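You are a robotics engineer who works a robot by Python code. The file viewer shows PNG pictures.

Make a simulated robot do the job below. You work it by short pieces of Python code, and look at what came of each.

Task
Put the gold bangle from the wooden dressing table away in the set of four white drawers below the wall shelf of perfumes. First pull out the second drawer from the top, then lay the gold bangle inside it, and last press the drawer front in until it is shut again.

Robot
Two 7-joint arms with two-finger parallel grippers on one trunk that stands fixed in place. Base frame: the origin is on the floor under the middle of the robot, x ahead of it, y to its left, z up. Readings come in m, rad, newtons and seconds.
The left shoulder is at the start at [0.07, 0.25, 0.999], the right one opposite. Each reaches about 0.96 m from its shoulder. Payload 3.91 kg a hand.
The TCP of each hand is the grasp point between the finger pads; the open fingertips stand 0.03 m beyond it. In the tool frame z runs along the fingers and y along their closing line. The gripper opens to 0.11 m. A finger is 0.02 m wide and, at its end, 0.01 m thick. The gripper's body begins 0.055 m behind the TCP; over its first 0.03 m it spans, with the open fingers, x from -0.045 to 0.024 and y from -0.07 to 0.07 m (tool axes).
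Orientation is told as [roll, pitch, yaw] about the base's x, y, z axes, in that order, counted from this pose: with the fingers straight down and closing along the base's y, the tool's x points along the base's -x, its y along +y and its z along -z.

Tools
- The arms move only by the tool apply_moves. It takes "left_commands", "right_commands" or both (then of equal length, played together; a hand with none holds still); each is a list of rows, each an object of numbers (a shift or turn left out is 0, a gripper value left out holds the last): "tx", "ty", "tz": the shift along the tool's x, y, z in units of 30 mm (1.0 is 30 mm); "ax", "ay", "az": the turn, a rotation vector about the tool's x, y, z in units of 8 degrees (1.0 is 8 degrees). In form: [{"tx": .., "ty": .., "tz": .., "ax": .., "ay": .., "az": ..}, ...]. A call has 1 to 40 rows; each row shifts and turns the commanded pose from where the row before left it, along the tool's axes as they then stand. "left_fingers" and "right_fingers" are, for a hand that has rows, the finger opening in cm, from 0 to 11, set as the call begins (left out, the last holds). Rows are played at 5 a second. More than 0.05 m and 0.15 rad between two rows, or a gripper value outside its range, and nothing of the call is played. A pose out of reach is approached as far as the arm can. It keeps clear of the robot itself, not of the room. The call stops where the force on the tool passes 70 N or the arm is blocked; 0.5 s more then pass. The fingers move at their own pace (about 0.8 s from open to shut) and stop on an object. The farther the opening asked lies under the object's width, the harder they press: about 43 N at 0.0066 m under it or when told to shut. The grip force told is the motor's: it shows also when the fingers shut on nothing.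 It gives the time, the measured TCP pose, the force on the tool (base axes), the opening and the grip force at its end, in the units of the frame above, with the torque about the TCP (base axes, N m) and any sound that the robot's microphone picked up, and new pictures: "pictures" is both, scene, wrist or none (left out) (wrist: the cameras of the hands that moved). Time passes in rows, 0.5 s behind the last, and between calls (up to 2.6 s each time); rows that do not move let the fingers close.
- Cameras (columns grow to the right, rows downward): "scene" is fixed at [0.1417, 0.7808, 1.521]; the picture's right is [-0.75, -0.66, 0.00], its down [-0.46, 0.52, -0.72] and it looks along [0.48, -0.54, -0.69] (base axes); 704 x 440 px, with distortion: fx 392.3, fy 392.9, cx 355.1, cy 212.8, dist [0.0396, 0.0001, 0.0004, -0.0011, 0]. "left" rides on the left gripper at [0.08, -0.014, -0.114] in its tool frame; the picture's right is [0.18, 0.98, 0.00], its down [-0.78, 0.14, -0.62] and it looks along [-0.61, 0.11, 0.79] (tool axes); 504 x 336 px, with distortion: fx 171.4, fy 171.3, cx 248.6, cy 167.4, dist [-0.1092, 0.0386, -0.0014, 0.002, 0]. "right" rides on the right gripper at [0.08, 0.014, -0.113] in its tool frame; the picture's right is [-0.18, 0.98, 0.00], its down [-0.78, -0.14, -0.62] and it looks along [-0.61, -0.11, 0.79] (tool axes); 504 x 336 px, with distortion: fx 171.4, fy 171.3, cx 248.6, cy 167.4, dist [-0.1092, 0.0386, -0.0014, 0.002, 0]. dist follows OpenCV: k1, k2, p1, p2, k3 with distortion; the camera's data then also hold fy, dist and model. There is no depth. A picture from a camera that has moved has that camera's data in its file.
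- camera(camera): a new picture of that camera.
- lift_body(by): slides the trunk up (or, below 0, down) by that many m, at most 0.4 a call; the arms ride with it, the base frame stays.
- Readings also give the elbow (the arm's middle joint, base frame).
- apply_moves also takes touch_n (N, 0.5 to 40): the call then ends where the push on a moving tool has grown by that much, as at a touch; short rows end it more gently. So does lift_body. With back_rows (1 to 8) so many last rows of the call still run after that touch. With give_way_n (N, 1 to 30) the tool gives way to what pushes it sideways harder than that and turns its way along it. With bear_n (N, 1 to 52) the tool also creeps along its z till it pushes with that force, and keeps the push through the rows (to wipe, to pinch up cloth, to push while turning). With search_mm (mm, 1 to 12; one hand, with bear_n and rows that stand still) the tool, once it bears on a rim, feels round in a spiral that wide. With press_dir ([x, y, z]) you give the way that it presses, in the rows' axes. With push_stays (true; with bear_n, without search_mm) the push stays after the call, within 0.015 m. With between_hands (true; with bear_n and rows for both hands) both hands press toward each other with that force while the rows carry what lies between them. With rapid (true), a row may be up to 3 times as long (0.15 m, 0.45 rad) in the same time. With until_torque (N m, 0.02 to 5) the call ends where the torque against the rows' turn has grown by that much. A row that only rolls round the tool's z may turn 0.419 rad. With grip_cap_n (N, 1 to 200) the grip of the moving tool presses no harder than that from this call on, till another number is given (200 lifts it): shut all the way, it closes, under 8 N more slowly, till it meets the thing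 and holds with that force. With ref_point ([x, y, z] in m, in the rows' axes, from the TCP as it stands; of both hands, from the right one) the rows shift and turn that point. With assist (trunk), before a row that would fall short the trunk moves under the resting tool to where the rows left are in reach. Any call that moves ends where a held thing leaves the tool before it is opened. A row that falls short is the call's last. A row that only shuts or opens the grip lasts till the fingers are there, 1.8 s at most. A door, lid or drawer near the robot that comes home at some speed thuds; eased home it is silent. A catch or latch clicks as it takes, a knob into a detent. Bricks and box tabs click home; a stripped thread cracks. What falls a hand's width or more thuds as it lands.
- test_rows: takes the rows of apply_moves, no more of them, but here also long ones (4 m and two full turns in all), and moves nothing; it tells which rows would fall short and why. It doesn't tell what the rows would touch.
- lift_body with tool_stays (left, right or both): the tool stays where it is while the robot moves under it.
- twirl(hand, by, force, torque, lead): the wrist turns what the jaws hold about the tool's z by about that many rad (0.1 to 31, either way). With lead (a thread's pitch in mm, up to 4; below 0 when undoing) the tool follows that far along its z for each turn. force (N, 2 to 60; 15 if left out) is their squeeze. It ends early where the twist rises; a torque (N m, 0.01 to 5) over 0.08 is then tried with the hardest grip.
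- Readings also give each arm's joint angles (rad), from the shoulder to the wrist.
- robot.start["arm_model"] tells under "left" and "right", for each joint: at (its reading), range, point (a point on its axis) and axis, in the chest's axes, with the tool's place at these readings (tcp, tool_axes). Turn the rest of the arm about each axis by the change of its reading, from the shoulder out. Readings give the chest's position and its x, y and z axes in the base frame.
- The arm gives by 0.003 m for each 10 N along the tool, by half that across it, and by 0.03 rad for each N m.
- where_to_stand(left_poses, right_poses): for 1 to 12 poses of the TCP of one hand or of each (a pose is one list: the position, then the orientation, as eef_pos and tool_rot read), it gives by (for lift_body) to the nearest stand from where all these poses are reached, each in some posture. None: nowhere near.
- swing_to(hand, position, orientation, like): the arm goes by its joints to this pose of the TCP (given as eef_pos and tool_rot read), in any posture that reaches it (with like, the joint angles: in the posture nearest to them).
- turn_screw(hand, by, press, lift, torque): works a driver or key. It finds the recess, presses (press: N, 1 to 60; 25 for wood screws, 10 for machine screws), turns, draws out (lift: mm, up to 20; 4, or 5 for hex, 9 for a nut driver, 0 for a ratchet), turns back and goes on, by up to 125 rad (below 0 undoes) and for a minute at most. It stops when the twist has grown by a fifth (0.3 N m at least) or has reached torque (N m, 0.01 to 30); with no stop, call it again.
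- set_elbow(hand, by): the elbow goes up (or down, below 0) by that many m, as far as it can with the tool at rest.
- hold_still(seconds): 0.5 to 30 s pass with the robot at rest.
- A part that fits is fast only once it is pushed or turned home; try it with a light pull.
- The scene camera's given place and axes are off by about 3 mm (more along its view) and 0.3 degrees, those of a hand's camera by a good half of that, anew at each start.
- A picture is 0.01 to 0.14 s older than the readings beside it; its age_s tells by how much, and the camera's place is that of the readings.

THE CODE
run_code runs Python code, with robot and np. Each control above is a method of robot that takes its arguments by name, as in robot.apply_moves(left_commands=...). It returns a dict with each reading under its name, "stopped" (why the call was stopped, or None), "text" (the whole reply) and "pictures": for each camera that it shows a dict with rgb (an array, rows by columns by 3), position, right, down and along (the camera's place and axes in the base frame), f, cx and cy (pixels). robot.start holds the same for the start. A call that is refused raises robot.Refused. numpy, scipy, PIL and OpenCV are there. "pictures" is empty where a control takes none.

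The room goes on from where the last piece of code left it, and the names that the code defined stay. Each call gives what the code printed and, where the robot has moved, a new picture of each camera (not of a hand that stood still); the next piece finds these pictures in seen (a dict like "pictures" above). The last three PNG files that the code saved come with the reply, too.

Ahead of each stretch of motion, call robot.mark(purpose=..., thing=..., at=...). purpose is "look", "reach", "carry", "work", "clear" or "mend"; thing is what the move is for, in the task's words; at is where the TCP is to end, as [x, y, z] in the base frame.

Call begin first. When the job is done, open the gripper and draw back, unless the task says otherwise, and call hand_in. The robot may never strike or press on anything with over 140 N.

Request:
begin()

```text
The code runs in /workdir/runs/start0.
time: 0.0
left_eef_pos: [0.3561, 0.5355, 1.0669]
left_tool_rot: [-0.001, 0.001, 0.002]
left_force: [0.7, 0.0, -1.5]
left_ft_torque: [0.04, 0.03, -0.01]
left_finger_gap: 0.1098
left_finger_force: 0.0
left_joint angles: [0.489, 2.087, -0.148, 1.915, 2.136, -1.754, 0.23]
left_elbow: [-0.0035, 0.5964, 1.1801]
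right_eef_pos: [0.5754, 0.0554, 1.0771]
right_tool_rot: [-0.002, 0.001, 0.001]
right_force: [0.2, -0.5, -0.2]
right_ft_torque: [0.0, 0.01, -0.01]
right_finger_gap: 0.1101
right_finger_force: 0.0
right_joint angles: [1.963, 0.108, -1.414, 1.264, -1.246, 1.866, -1.906]
right_elbow: [0.4384, -0.2735, 1.1549]
trunk travel left (down, up): [-0.434, 0.506]
chest position: [0.0025, 0.0018, 0.999]
chest axes: [[1.0, 0.0, -0.0029], [0.0, 1.0, -0.0019], [0.0029, 0.0019, 1.0]]
at 0 s; pictures: scene, right, left
```

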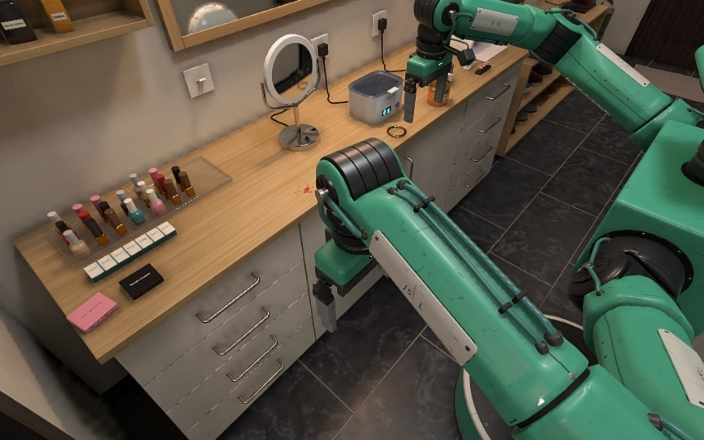

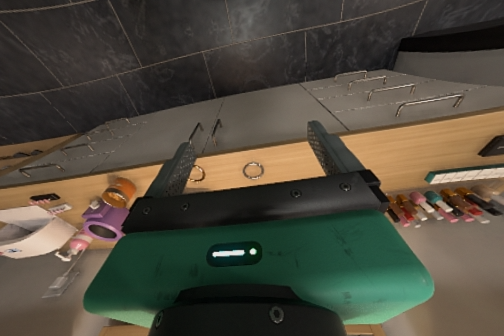

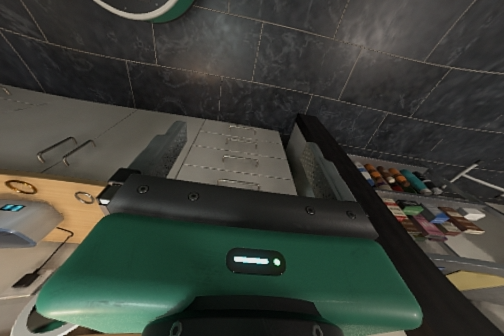

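```python
import cv2, json
from PIL import Image
s=robot.start
print(s.keys())
for k,v in s['pictures'].items():
    print(k,{a:b for a,b in v.items() if a!='rgb'})
print(s['arm_model'])
def save(img,name,box=None,sc=3):
    if isinstance(img,dict): img=img['rgb']
    if box: img=img[box[1]:box[3],box[0]:box[2]]
    Image.fromarray(cv2.resize(np.asarray(img),None,fx=sc,fy=sc,interpolation=cv2.INTER_CUBIC)).save(name)
save(s['pictures']['scene'],'a.png',sc=2.5)
save(s['pictures']['right'],'b.png',sc=3)
save(s['pictures']['left'],'c.png',sc=3)
```

```text
dict_keys(['stopped', 'text', 'time', 'left_eef_pos', 'left_tool_rot', 'left_force', 'left_ft_torque', 'left_finger_gap', 'left_finger_force', 'left_joint angles', 'left_elbow', 'right_eef_pos', 'right_tool_rot', 'right_force', 'right_ft_torque', 'right_finger_gap', 'right_finger_force', 'right_joint angles', 'right_elbow', 'trunk travel left (down, up)', 'chest position', 'chest axes', 'pictures', 'arm_model'])
scene {'position': array([0.1417, 0.7808, 1.521 ]), 'right': array([-0.7495, -0.662 ,  0.    ]), 'down': array([-0.4597,  0.5205, -0.7195]), 'along': array([ 0.4763, -0.5393, -0.6945]), 'f': 392.3, 'cx': 355.1, 'cy': 212.8, 'fy': 392.9, 'dist': array([ 0.0396,  0.0001,  0.0004, -0.0011,  0.    ]), 'model': 'radial', 'age_s': 0.044}
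right {'position': array([0.4951, 0.0693, 1.1909]), 'right': array([ 0.178 ,  0.9841, -0.0024]), 'down': array([ 0.7764, -0.1389,  0.6148]), 'along': array([ 0.6047, -0.1114, -0.7887]), 'f': 171.4, 'cx': 248.6, 'cy': 167.4, 'fy': 171.3, 'dist': array([-0.1092,  0.0386, -0.0014,  0.002 ,  0.    ]), 'model': 'radial', 'age_s': 0.022}
left {'position': array([0.2754, 0.5209, 1.1817]), 'right': array([-0.1785,  0.984 , -0.0011]), 'down': array([0.7753, 0.1414, 0.6156]), 'along': array([ 0.6058,  0.109 , -0.7881]), 'f': 171.4, 'cx': 248.6, 'cy': 167.4, 'fy': 171.3, 'dist': array([-0.1092,  0.0386, -0.0014,  0.002 ,  0.    ]), 'model': 'radial', 'age_s': 0.022}
{'left': {'at': [0.48887, 2.08759, -0.148, 1.91393, 2.13663, -1.75371, 0.23056], 'range': [[-1.15192, 2.96706], [-0.40143, 2.56563], [-2.56563, 2.56563], [0.03491, 2.51327], [-2.86234, 2.86234], [-2.00713, 2.00713], [-3.00197, 3.00197]], 'point': [[0.0671, 0.1725, 0.0009], [0.0671, 0.2481, 0.001], [0.0391, 0.3523, 0.0535], [-0.0076, 0.5969, 0.183], [0.1075, 0.5872, 0.2157], [0.3482, 0.5308, 0.2626], [0.3485, 0.531, 0.2076]], 'axis': [[0.0, -1.0, -0.0019], [0.8815, -0.0009, 0.4722], [0.2333, -0.8686, -0.4372], [0.276, 0.4903, -0.8267], [-0.9566, 0.2242, -0.1864], [-0.2273, -0.9738, -0.0049], [-0.0056, -0.0037, 1.0]], 'slides': [False, False, False, False, False, False, False], 'tcp': [0.3493, 0.5316, 0.0726], 'tool_axes': [[-1.0, -0.0013, -0.0056], [-0.0013, 1.0, 0.0037], [0.0056, 0.0037, -1.0]]}, 'right': {'at': [1.96402, 0.10873, -1.41389, 1.26397, -1.24547, 1.86541, -1.90642], 'range': [[-1.15192, 2.96706], [-0.40143, 2.56563], [-2.56563, 2.56563], [0.03491, 2.51327], [-2.86234, 2.86234], [-2.00713, 2.00713], [-3.00197, 3.00197]], 'point': [[0.0671, -0.1763, 0.0002], [0.0671, -0.2519, 0.0], [0.1771, -0.265, 0.046], [0.4347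, -0.276, 0.1571], [0.4891, -0.1772, 0.1982], [0.568, 0.0499, 0.2723], [0.5683, 0.0501, 0.2173]], 'axis': [[0.0, -1.0, -0.0019], [0.3859, 0.0018, -0.9225], [0.9171, -0.1093, 0.3834], [-0.3968, -0.1571, 0.9044], [0.3138, 0.9027, 0.2945], [-0.9442, 0.3294, -0.0036], [0.0048, 0.0028, -1.0]], 'slides': [False, False, False, False, False, False, False], 'tcp': [0.569, 0.0505, 0.0823], 'tool_axes': [[-1.0, 0.0001, -0.0048], [0.0001, 1.0, 0.0028], [0.0048, 0.0028, -1.0]]}}
at 0 s; pictures: a.png, b.png, c.png
```

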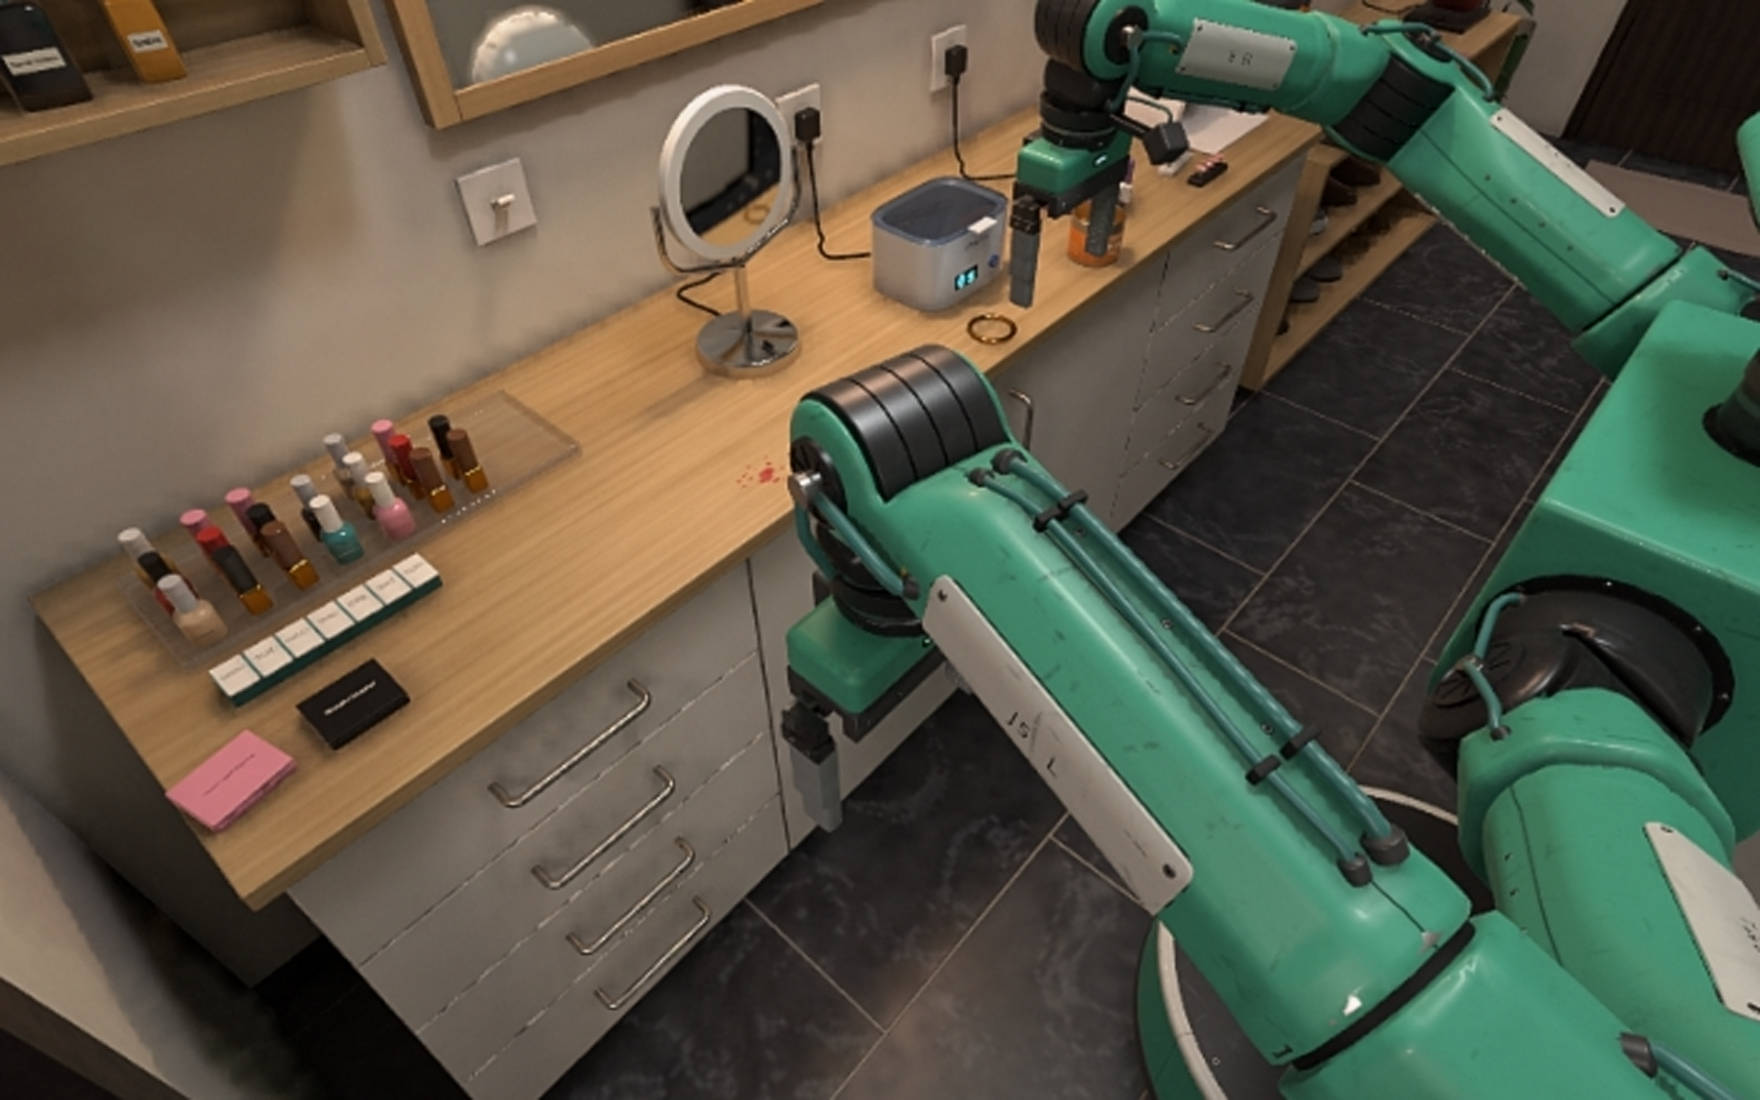

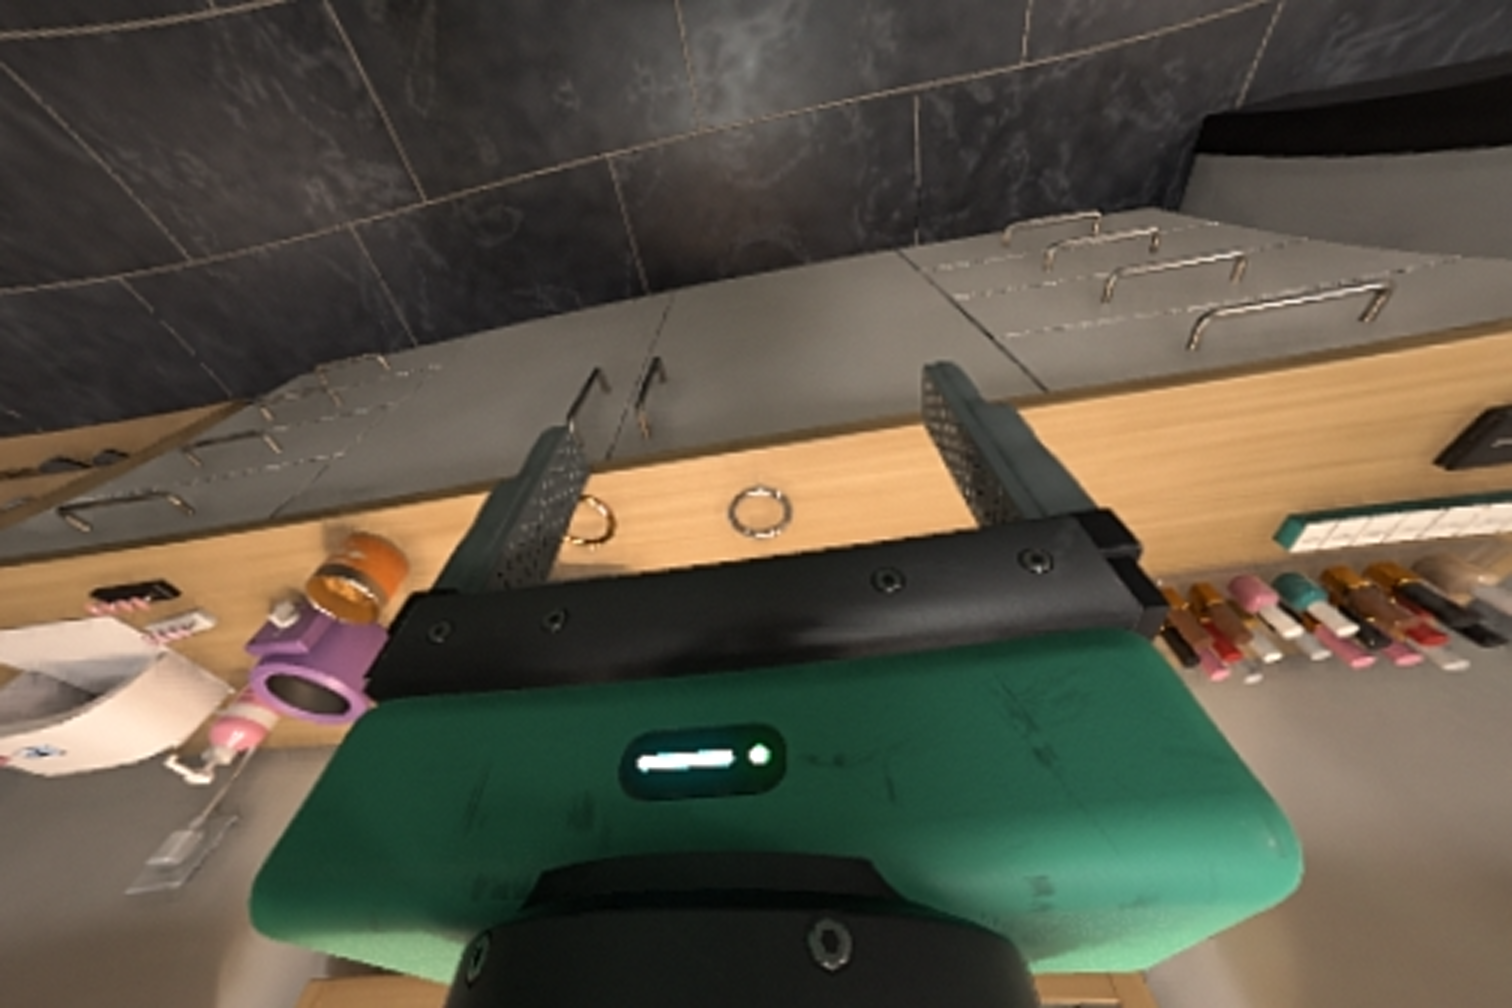

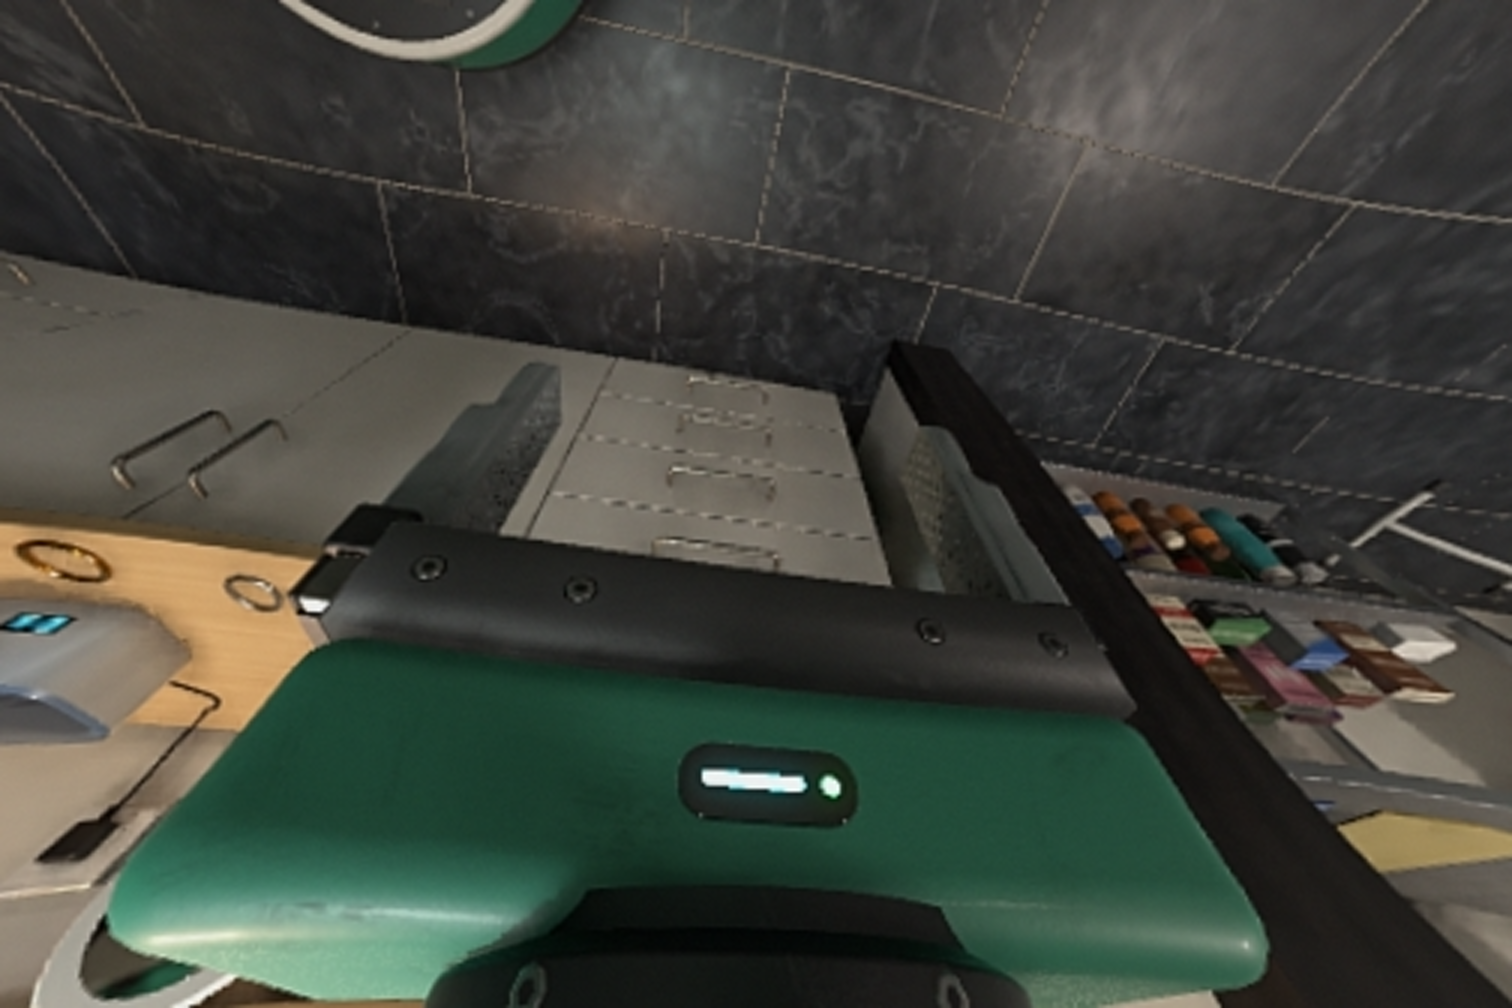

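```python
from scipy.spatial.transform import Rotation as Rot, Slerp
from scipy.optimize import least_squares
def Kof(c): return np.array([[c['f'],0,c['cx']],[0,c.get('fy',c['f']),c['cy']],[0,0,1.]])
def ray(c,u,v):
    p=cv2.undistortPointsIter(np.array([[[u,v]]],float),Kof(c),np.array(c['dist'],float),None,None,(3,100,1e-10))[0,0]
    d=np.array(c['right'])*p[0]+np.array(c['down'])*p[1]+np.array(c['along'])
    return np.array(c['position']),d/np.linalg.norm(d)
def proj(c,P):
    P=np.atleast_2d(P)-np.array(c['position'])
    R=np.array([c['right'],c['down'],c['along']])
    q=P@R.T
    return cv2.projectPoints(q,np.zeros(3),np.zeros(3),Kof(c),np.array(c['dist'],float))[0][:,0]
def tri(*obs):
    A=np.zeros((3,3));b=np.zeros(3)
    rs=[ray(*o) for o in obs]
    for o,d in rs:
        M=np.eye(3)-np.outer(d,d);A+=M;b+=M@o
    P=np.linalg.solve(A,b)
    return P.round(4),[round(float(np.linalg.norm(np.cross(P-o,d))),4) for o,d in rs]
def onplane(c,u,v,ax,val):
    o,d=ray(c,u,v); return (o+d*(val-o[ax])/d[ax]).round(4)
def crop(img,name,box,sc=8,grid=10,pts=None):
    if isinstance(img,dict): img=img['rgb']
    im=cv2.resize(np.ascontiguousarray(img[box[1]:box[3],box[0]:box[2]]),None,fx=sc,fy=sc,interpolation=cv2.INTER_CUBIC)
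    f=lambda u,v:(int(round((u-box[0]+.5)*sc-.5)),int(round((v-box[1]+.5)*sc-.5)))
    for u in range(box[0],box[2]):
        if u%grid==0:
            x=f(u,0)[0]; cv2.line(im,(x,0),(x,10),(255,255,0),1); cv2.putText(im,str(u),(x-12,24),0,.4,(255,255,0),1)
            for v in range(box[1],box[3]):
                if v%grid==0: cv2.circle(im,f(u,v),1,(0,255,255),-1)
    for v in range(box[1],box[3]):
        if v%grid==0:
            y=f(0,v)[1]; cv2.line(im,(0,y),(10,y),(255,255,0),1); cv2.putText(im,str(v),(12,y+4),0,.4,(255,255,0),1)
    if pts is not None:
        for p in pts: cv2.circle(im,f(*p),2,(255,0,0),-1)
    Image.fromarray(im).save(name)
S0,R0,L0=[s['pictures'][k] for k in('scene','right','left')]
crop(S0,'a.png',(170,250,320,420),7)
crop(R0,'b.png',(320,55,490,135),9)
crop(L0,'c.png',(165,105,345,205),8)
```

```text
at 0 s; pictures: a.png, b.png, c.png
```

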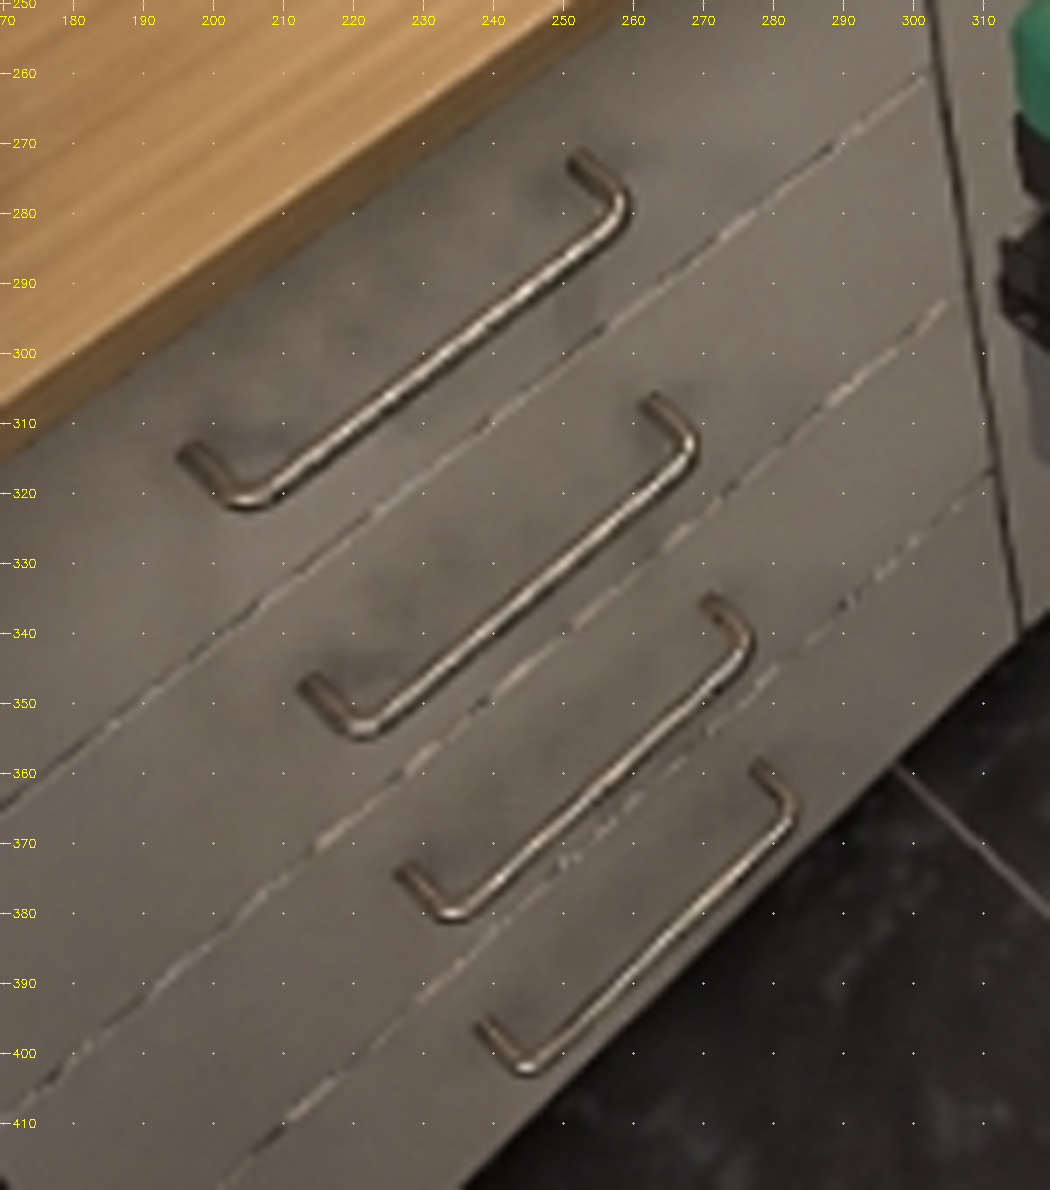

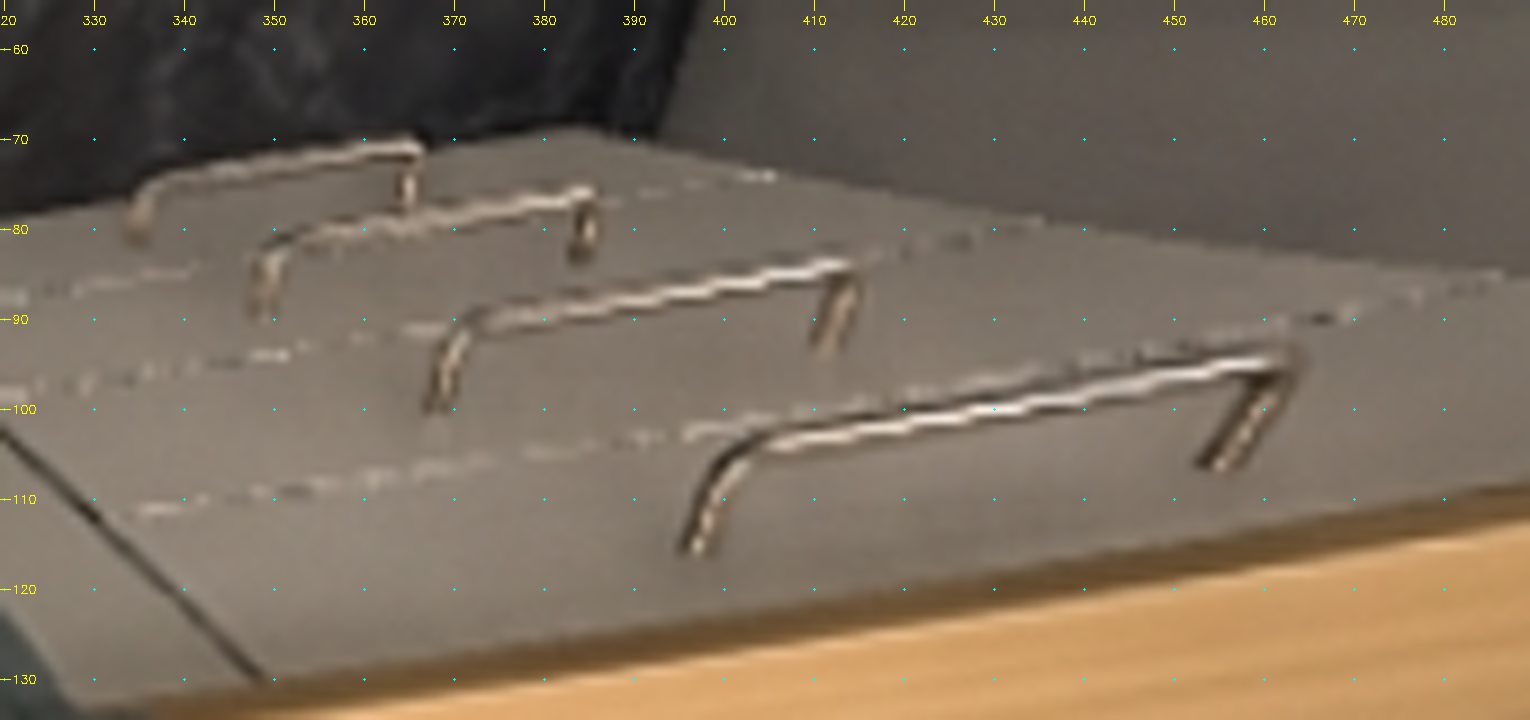

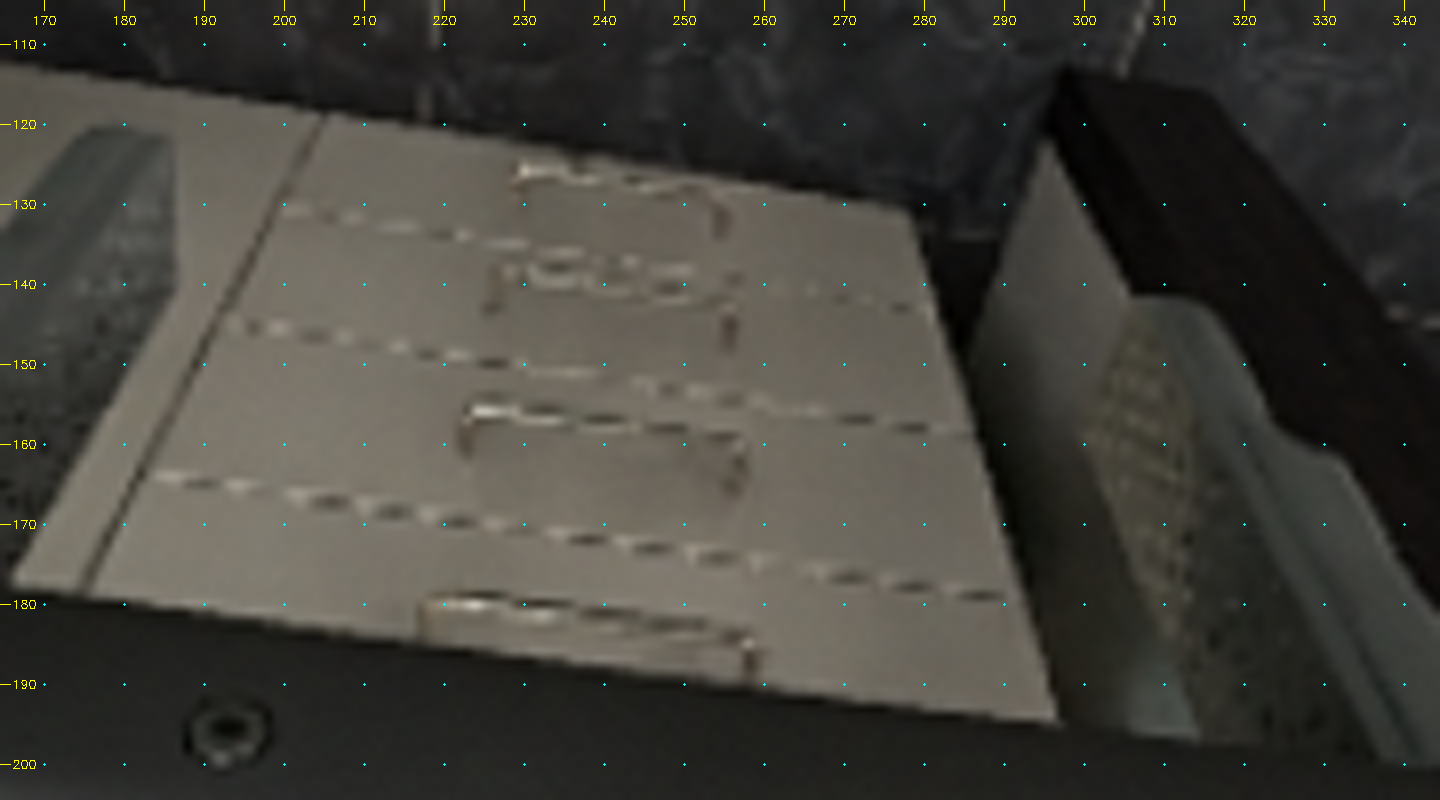

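```python
print('h1 R',tri((S0,251.7,272),(R0,396.6,116)))
print('h1 L',tri((S0,196.3,314),(R0,454.3,106.5)))
print('h2 R',tri((S0,262.3,307),(R0,368,100),(L0,222.6,161.5)))
print('h2 L',tri((S0,213.5,347),(R0,411,93.5),(L0,256.3,166.3)))
print('h3 R',tri((S0,270.7,335.5),(R0,348.4,89.5),(L0,226,143.5)))
print('h3 L',tri((S0,227,374),(R0,383.8,83.5),(L0,255.5,148)))
print('h4 R',tri((S0,277.5,359),(R0,334.5,81.5)))
print('h4 L',tri((S0,238.2,396),(R0,364.6,77.5),(L0,254.5,134)))
print('h2 corner R',tri((S0,270,314),(R0,371,90.6),(L0,222.7,155.3)))
print('h2 corner L',tri((S0,220.5,355),(R0,415,83.5),(L0,257.3,159.8)))
print('bottom R',tri((S0,315.3,340.5),(L0,205,118.8),(R0,299.5,83)))
crop(S0,'a.png',(340,60,470,160),10)
crop(R0,'b.png',(160,130,290,205),10)
crop(L0,'c.png',(0,160,120,255),10)
```

```text
h1 R (array([0.756 , 0.4871, 0.7011]), [0.0023, 0.0023])
h1 L (array([0.7565, 0.6483, 0.6989]), [0.0021, 0.0021])
h2 R (array([0.7542, 0.486 , 0.5414]), [0.002, 0.0021, 0.0014])
h2 L (array([0.7551, 0.6462, 0.5407]), [0.0024, 0.0018, 0.002])
h3 R (array([0.7536, 0.4851, 0.3798]), [0.0026, 0.0015, 0.002])
h3 L (array([0.753 , 0.6463, 0.3798]), [0.0039, 0.0033, 0.0015])
h4 R (array([0.7519, 0.4861, 0.2217]), [0.0034, 0.0034])
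h4 L (array([0.7535, 0.6456, 0.2187]), [0.004, 0.001, 0.0038])
h2 corner R (array([0.7176, 0.4858, 0.5454]), [0.0033, 0.0015, 0.0034])
h2 corner L (array([0.7206, 0.6455, 0.5397]), [0.005, 0.0023, 0.0046])
bottom R (array([0.7495, 0.3197, 0.1219]), [0.002, 0.0047, 0.003])
at 0 s; pictures: a.png, b.png, c.png
```

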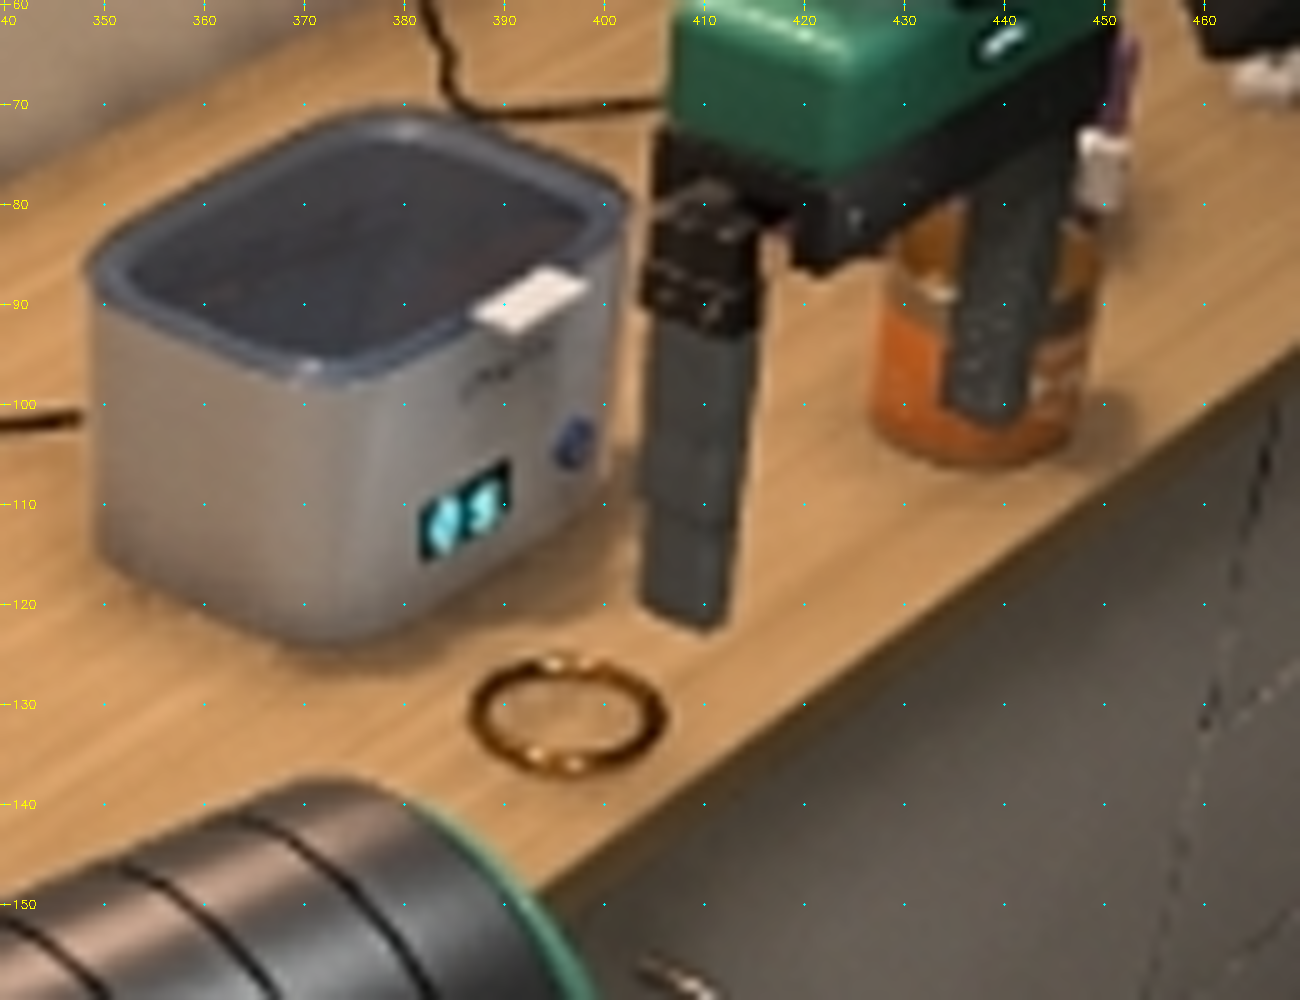

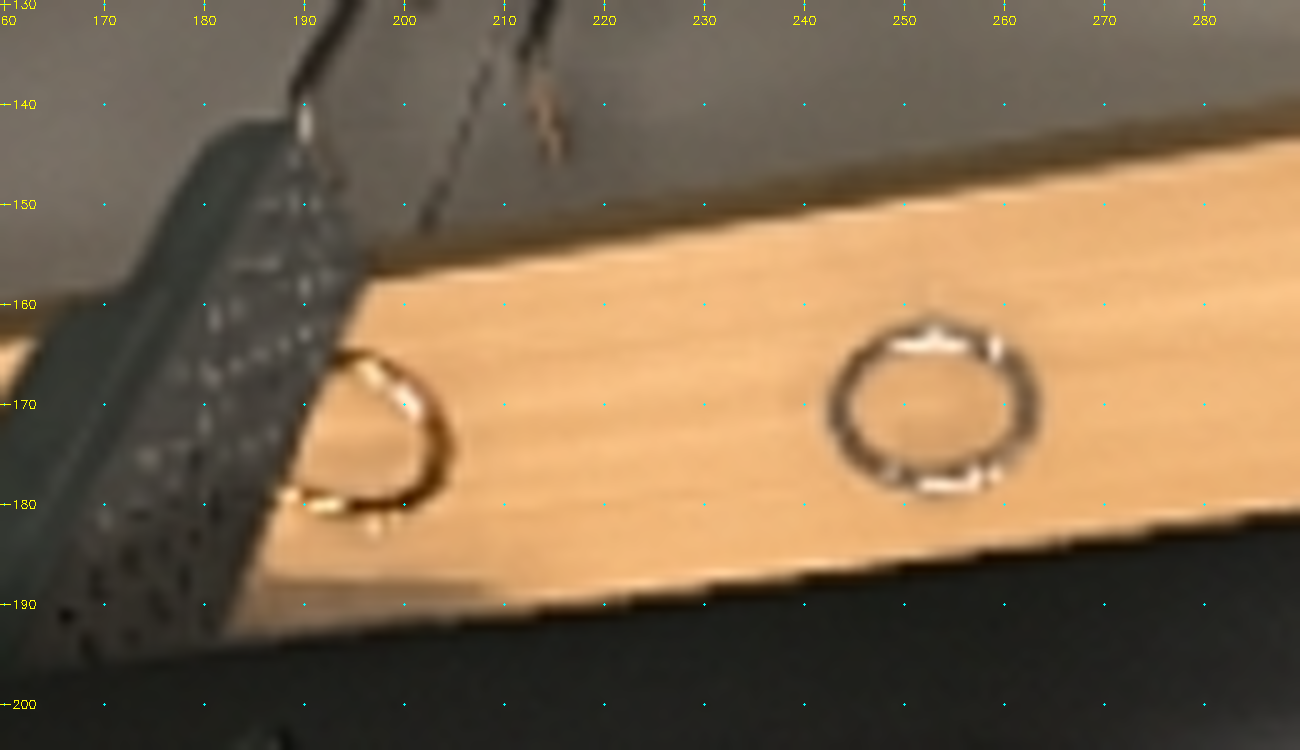

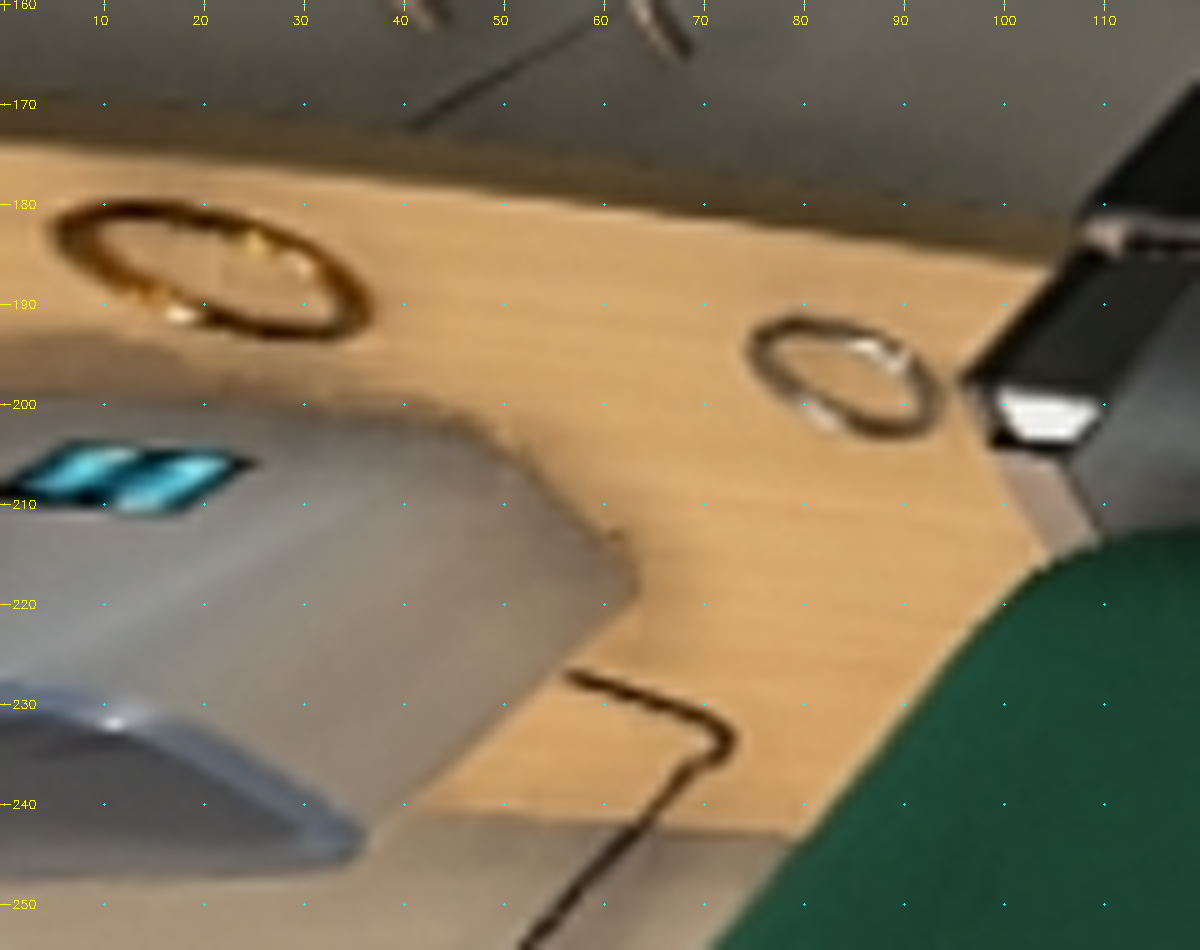

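```python
print('gold',tri((S0,396.3,131.1),(R0,193.5,173),(L0,21.7,186.8)))
print('silver',tri((R0,253,170.5),(L0,84.3,197.3)))
print('display',tri((S0,386,110.7),(L0,11,207.3)))
# table edge
for c,uv in [(S0,(430,122.5)),(S0,(170,308)),(S0,(245,253)),(R0,(240,151)),(R0,(480,113.6)),(L0,(60,180.5))]:
    print([onplane(c,*uv,2,z) for z in (0.79,0.80,0.81,0.82)])
for uv in [(386.3,131),(406.4,131.3),(396.3,124.8),(396.3,137.4)]: print(onplane(S0,*uv,2,0.81))
for uv in [(242.3,170.5),(263.7,170.5)]: print(onplane(R0,*uv,2,0.81))
print('cleaner base',[onplane(S0,*uv,2,0.81) for uv in [(380,122.5),(390,116.5),(398,111),(355,118)]])
print('wall end',[onplane(L0,*uv,2,0) for uv in [(297,113),(316,116)]], onplane(R0,401,38.5,2,0))
print('drawer 2 corners',[onplane(L0,*uv,0,0.754) for uv in [(182,163.5),(291.5,179.5),(192,144.5),(286,159)]])
print([onplane(S0,*uv,0,0.754) for uv in [(303.5,259),(308,290.5),(170,364.5),(170,409),(143.5,386),(167,414)]])
print('table corner',onplane(S0,98,359,2,.81))
crop(S0,'a.png',(0,0,180,90),8)
```

```text
gold (array([ 0.779 , -0.1479,  0.8114]), [0.0035, 0.0012, 0.0027])
silver (array([0.7997, 0.0255, 0.8095]), [0.0009, 0.0009])
display (array([ 0.8771, -0.2169,  0.8242]), [0.0013, 0.0013])
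[array([ 0.7475, -0.3023,  0.79  ]), array([ 0.7392, -0.2875,  0.8   ]), array([ 0.7309, -0.2727,  0.81  ]), array([ 0.7227, -0.2579,  0.82  ])]
[array([0.7452, 0.6911, 0.79  ]), array([0.7369, 0.6924, 0.8   ]), array([0.7287, 0.6936, 0.81  ]), array([0.7204, 0.6948, 0.82  ])]
[array([0.75  , 0.4939, 0.79  ]), array([0.7416, 0.4978, 0.8   ]), array([0.7333, 0.5018, 0.81  ]), array([0.725 , 0.5057, 0.82  ])]
[array([ 7.417e-01, -5.000e-04,  7.900e-01]), array([0.7356, 0.0012, 0.8   ]), array([0.7294, 0.003 , 0.81  ]), array([0.7233, 0.0047, 0.82  ])]
[array([0.7382, 0.606 , 0.79  ]), array([0.7321, 0.5926, 0.8   ]), array([0.7261, 0.5792, 0.81  ]), array([0.72  , 0.5658, 0.82  ])]
[array([ 0.7485, -0.0456,  0.79  ]), array([ 0.7364, -0.0312,  0.8   ]), array([ 0.7244, -0.0167,  0.81  ]), array([ 0.7123, -0.0022,  0.82  ])]
[ 0.8101 -0.1327  0.81  ]
[ 0.759  -0.1752  0.81  ]
[ 0.8085 -0.1853  0.81  ]
[ 0.7622 -0.1242  0.81  ]
[ 0.795  -0.0042  0.81  ]
[0.8058 0.056  0.81  ]
cleaner base [array([ 0.8591, -0.1602,  0.81  ]), array([ 0.8577, -0.2139,  0.81  ]), array([ 0.8593, -0.2623,  0.81  ]), array([ 0.9426, -0.1256,  0.81  ])]
wall end [array([0.6397, 0.9347, 0.    ]), array([0.6336, 1.0784, 0.    ])] [0.6318 0.9377 0.    ]
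drawer 2 corners [array([0.754 , 0.3147, 0.5991]), array([0.754 , 0.8059, 0.6033]), array([0.754 , 0.3159, 0.438 ]), array([0.754 , 0.8085, 0.4405])]
[array([0.754 , 0.3207, 0.6051]), array([0.754 , 0.3204, 0.4436]), array([0.754 , 0.7486, 0.6085]), array([0.754 , 0.803 , 0.4487]), array([0.754 , 0.8129, 0.6073]), array([0.754 , 0.8143, 0.4393])]
table corner [0.7284 0.8355 0.81  ]
at 0 s; pictures: a.png
```

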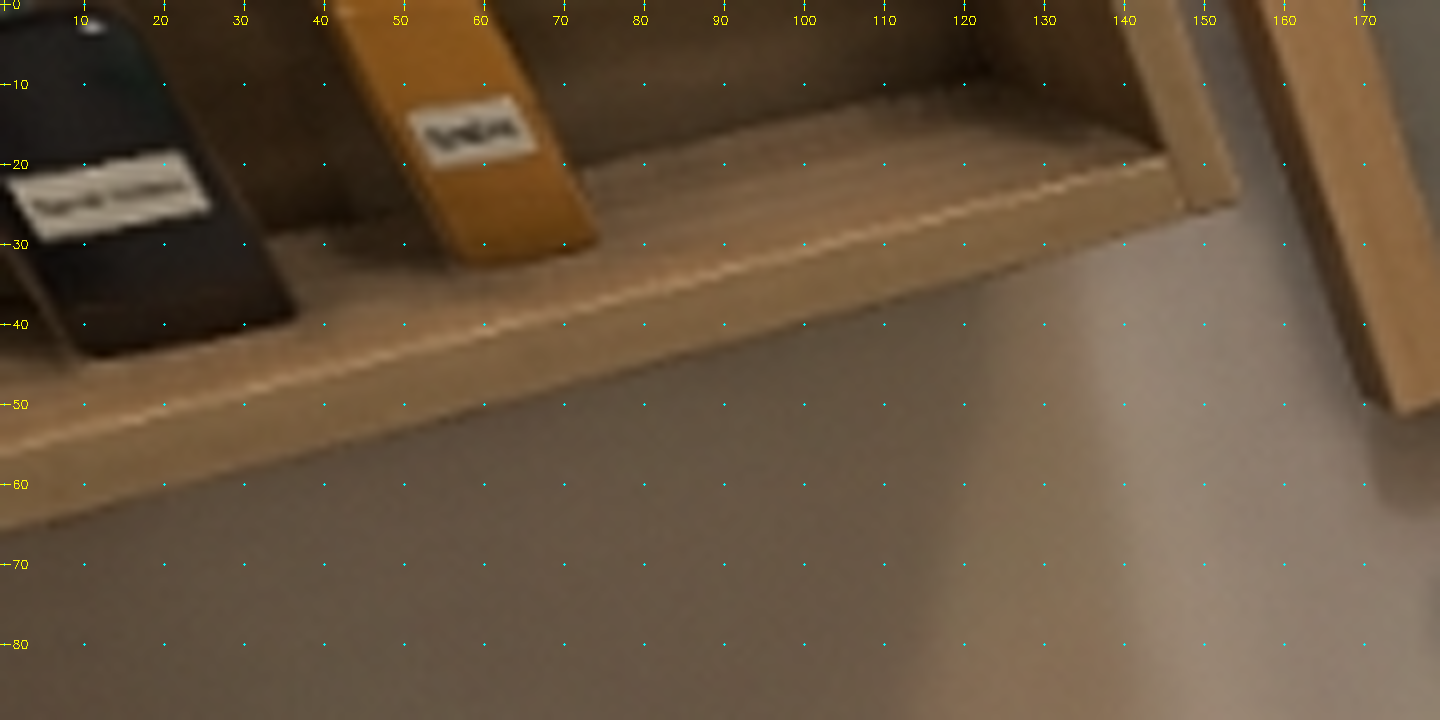

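```python
RT0=np.diag([-1.,1,-1])
def R_of(rpy): return Rot.from_euler('xyz',rpy).as_matrix()@RT0
def rpy_of(R): return Rot.from_matrix(R@RT0).as_euler('xyz')
def Rz(d): return Rot.from_euler('z',d,degrees=True).as_matrix()
def Ry(d): return Rot.from_euler('y',d,degrees=True).as_matrix()
def Rx(d): return Rot.from_euler('x',d,degrees=True).as_matrix()
def pose(r,h): return np.array(r[h+'_eef_pos'],float),R_of(r[h+'_tool_rot'])
from scipy.interpolate import PchipInterpolator, CubicSpline
def path(wps,n=None,vp=0.04,vr=0.12,ease=True):
    P=np.array([w[0] for w in wps],float); Rs=Rot.from_matrix([w[1] for w in wps])
    d=[max(np.linalg.norm(P[i+1]-P[i])/vp,(Rs[i].inv()*Rs[i+1]).magnitude()/vr,1e-3) for i in range(len(P)-1)]
    t=np.r_[0,np.cumsum(d)]
    if n is None: n=int(np.ceil(t[-1]*1.1))+(3 if ease else 0)
    w=np.ones(n)
    if ease and n>3:
        k=np.arange(n); w=np.minimum(1,np.minimum(k+1,n-k)/3.5)
    u=np.clip(np.r_[0,np.cumsum(w)]/w.sum()*t[-1],0,t[-1])
    pp=PchipInterpolator(t,P)(u); rr=Slerp(t,Rs)(u).as_matrix()
    return list(zip(pp,rr))
def rows(ps):
    out=[]
    for (p0,Ra),(p1,Rb) in zip(ps[:-1],ps[1:]):
        t=Ra.T@(p1-p0)/0.03; a=Rot.from_matrix(Ra.T@Rb).as_rotvec()/np.radians(8)
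        out.append(dict(zip(('tx','ty','tz','ax','ay','az'),map(float,np.r_[t,a]))))
    return out
def chk(rw): return len(rw),round(max(np.linalg.norm([r.get(k,0) for k in('tx','ty','tz')]) for r in rw)*.03,4),round(max(np.linalg.norm([r.get(k,0) for k in('ax','ay','az')]) for r in rw)*np.radians(8),3)
def fk(h,q,chest=None):
    m=s['arm_model'][h]; T=np.eye(4); pts=[]
    for i in range(7):
        a=np.array(m['axis'][i]);a/=np.linalg.norm(a);p=np.array(m['point'][i])
        pts.append(T[:3,:3]@p+T[:3,3])
        R=Rot.from_rotvec(a*(q[i]-m['at'][i])).as_matrix();M=np.eye(4);M[:3,:3]=R;M[:3,3]=p-R@p;T=T@M
    c=np.array(s['chest position'] if chest is None else chest)
    return T[:3,:3]@np.array(m['tcp'])+T[:3,3]+c,T[:3,:3]@np.array(m['tool_axes']).T,np.array(pts)+c
pl,Rl=pose(s,'left'); pr,Rr=pose(s,'right')
for sg in(-90,90):
    Rh=Ry(-72)@Rz(sg)@RT0
    H=np.array([0.72,0.566,0.541])
    pre=H-Rh[:,2]*0.08; g=H-Rh[:,2]*0.012
    ps=path([(pl,Rl),(pre,Rh)])
    rw=rows(ps+[(g,Rh),(g-[0.14,0,0],Rh),(g-[0.28,0,0],Rh)])
    print(sg,chk(rows(ps)),robot.test_rows(left_commands=rw)['text'])
for tilt in (10,14,17,20,25):
    Rb=Rz(-29)@Ry(-tilt)@RT0
    p=np.array([0.78,-0.149,0.808])-Rb[:,2]*0.03
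    print(tilt,robot.where_to_stand(left_poses=[list(map(float,np.r_[p,rpy_of(Rb)]))])['text'])
```

```text
-90 (21, np.float64(0.0314), np.float64(0.105)) every row is in reach
90 (21, np.float64(0.0314), np.float64(0.104)) every row is in reach
10 by: None
14 by: None
17 by: None
20 by: None
25 by: 0.0
at 0 s; pictures: scene
```

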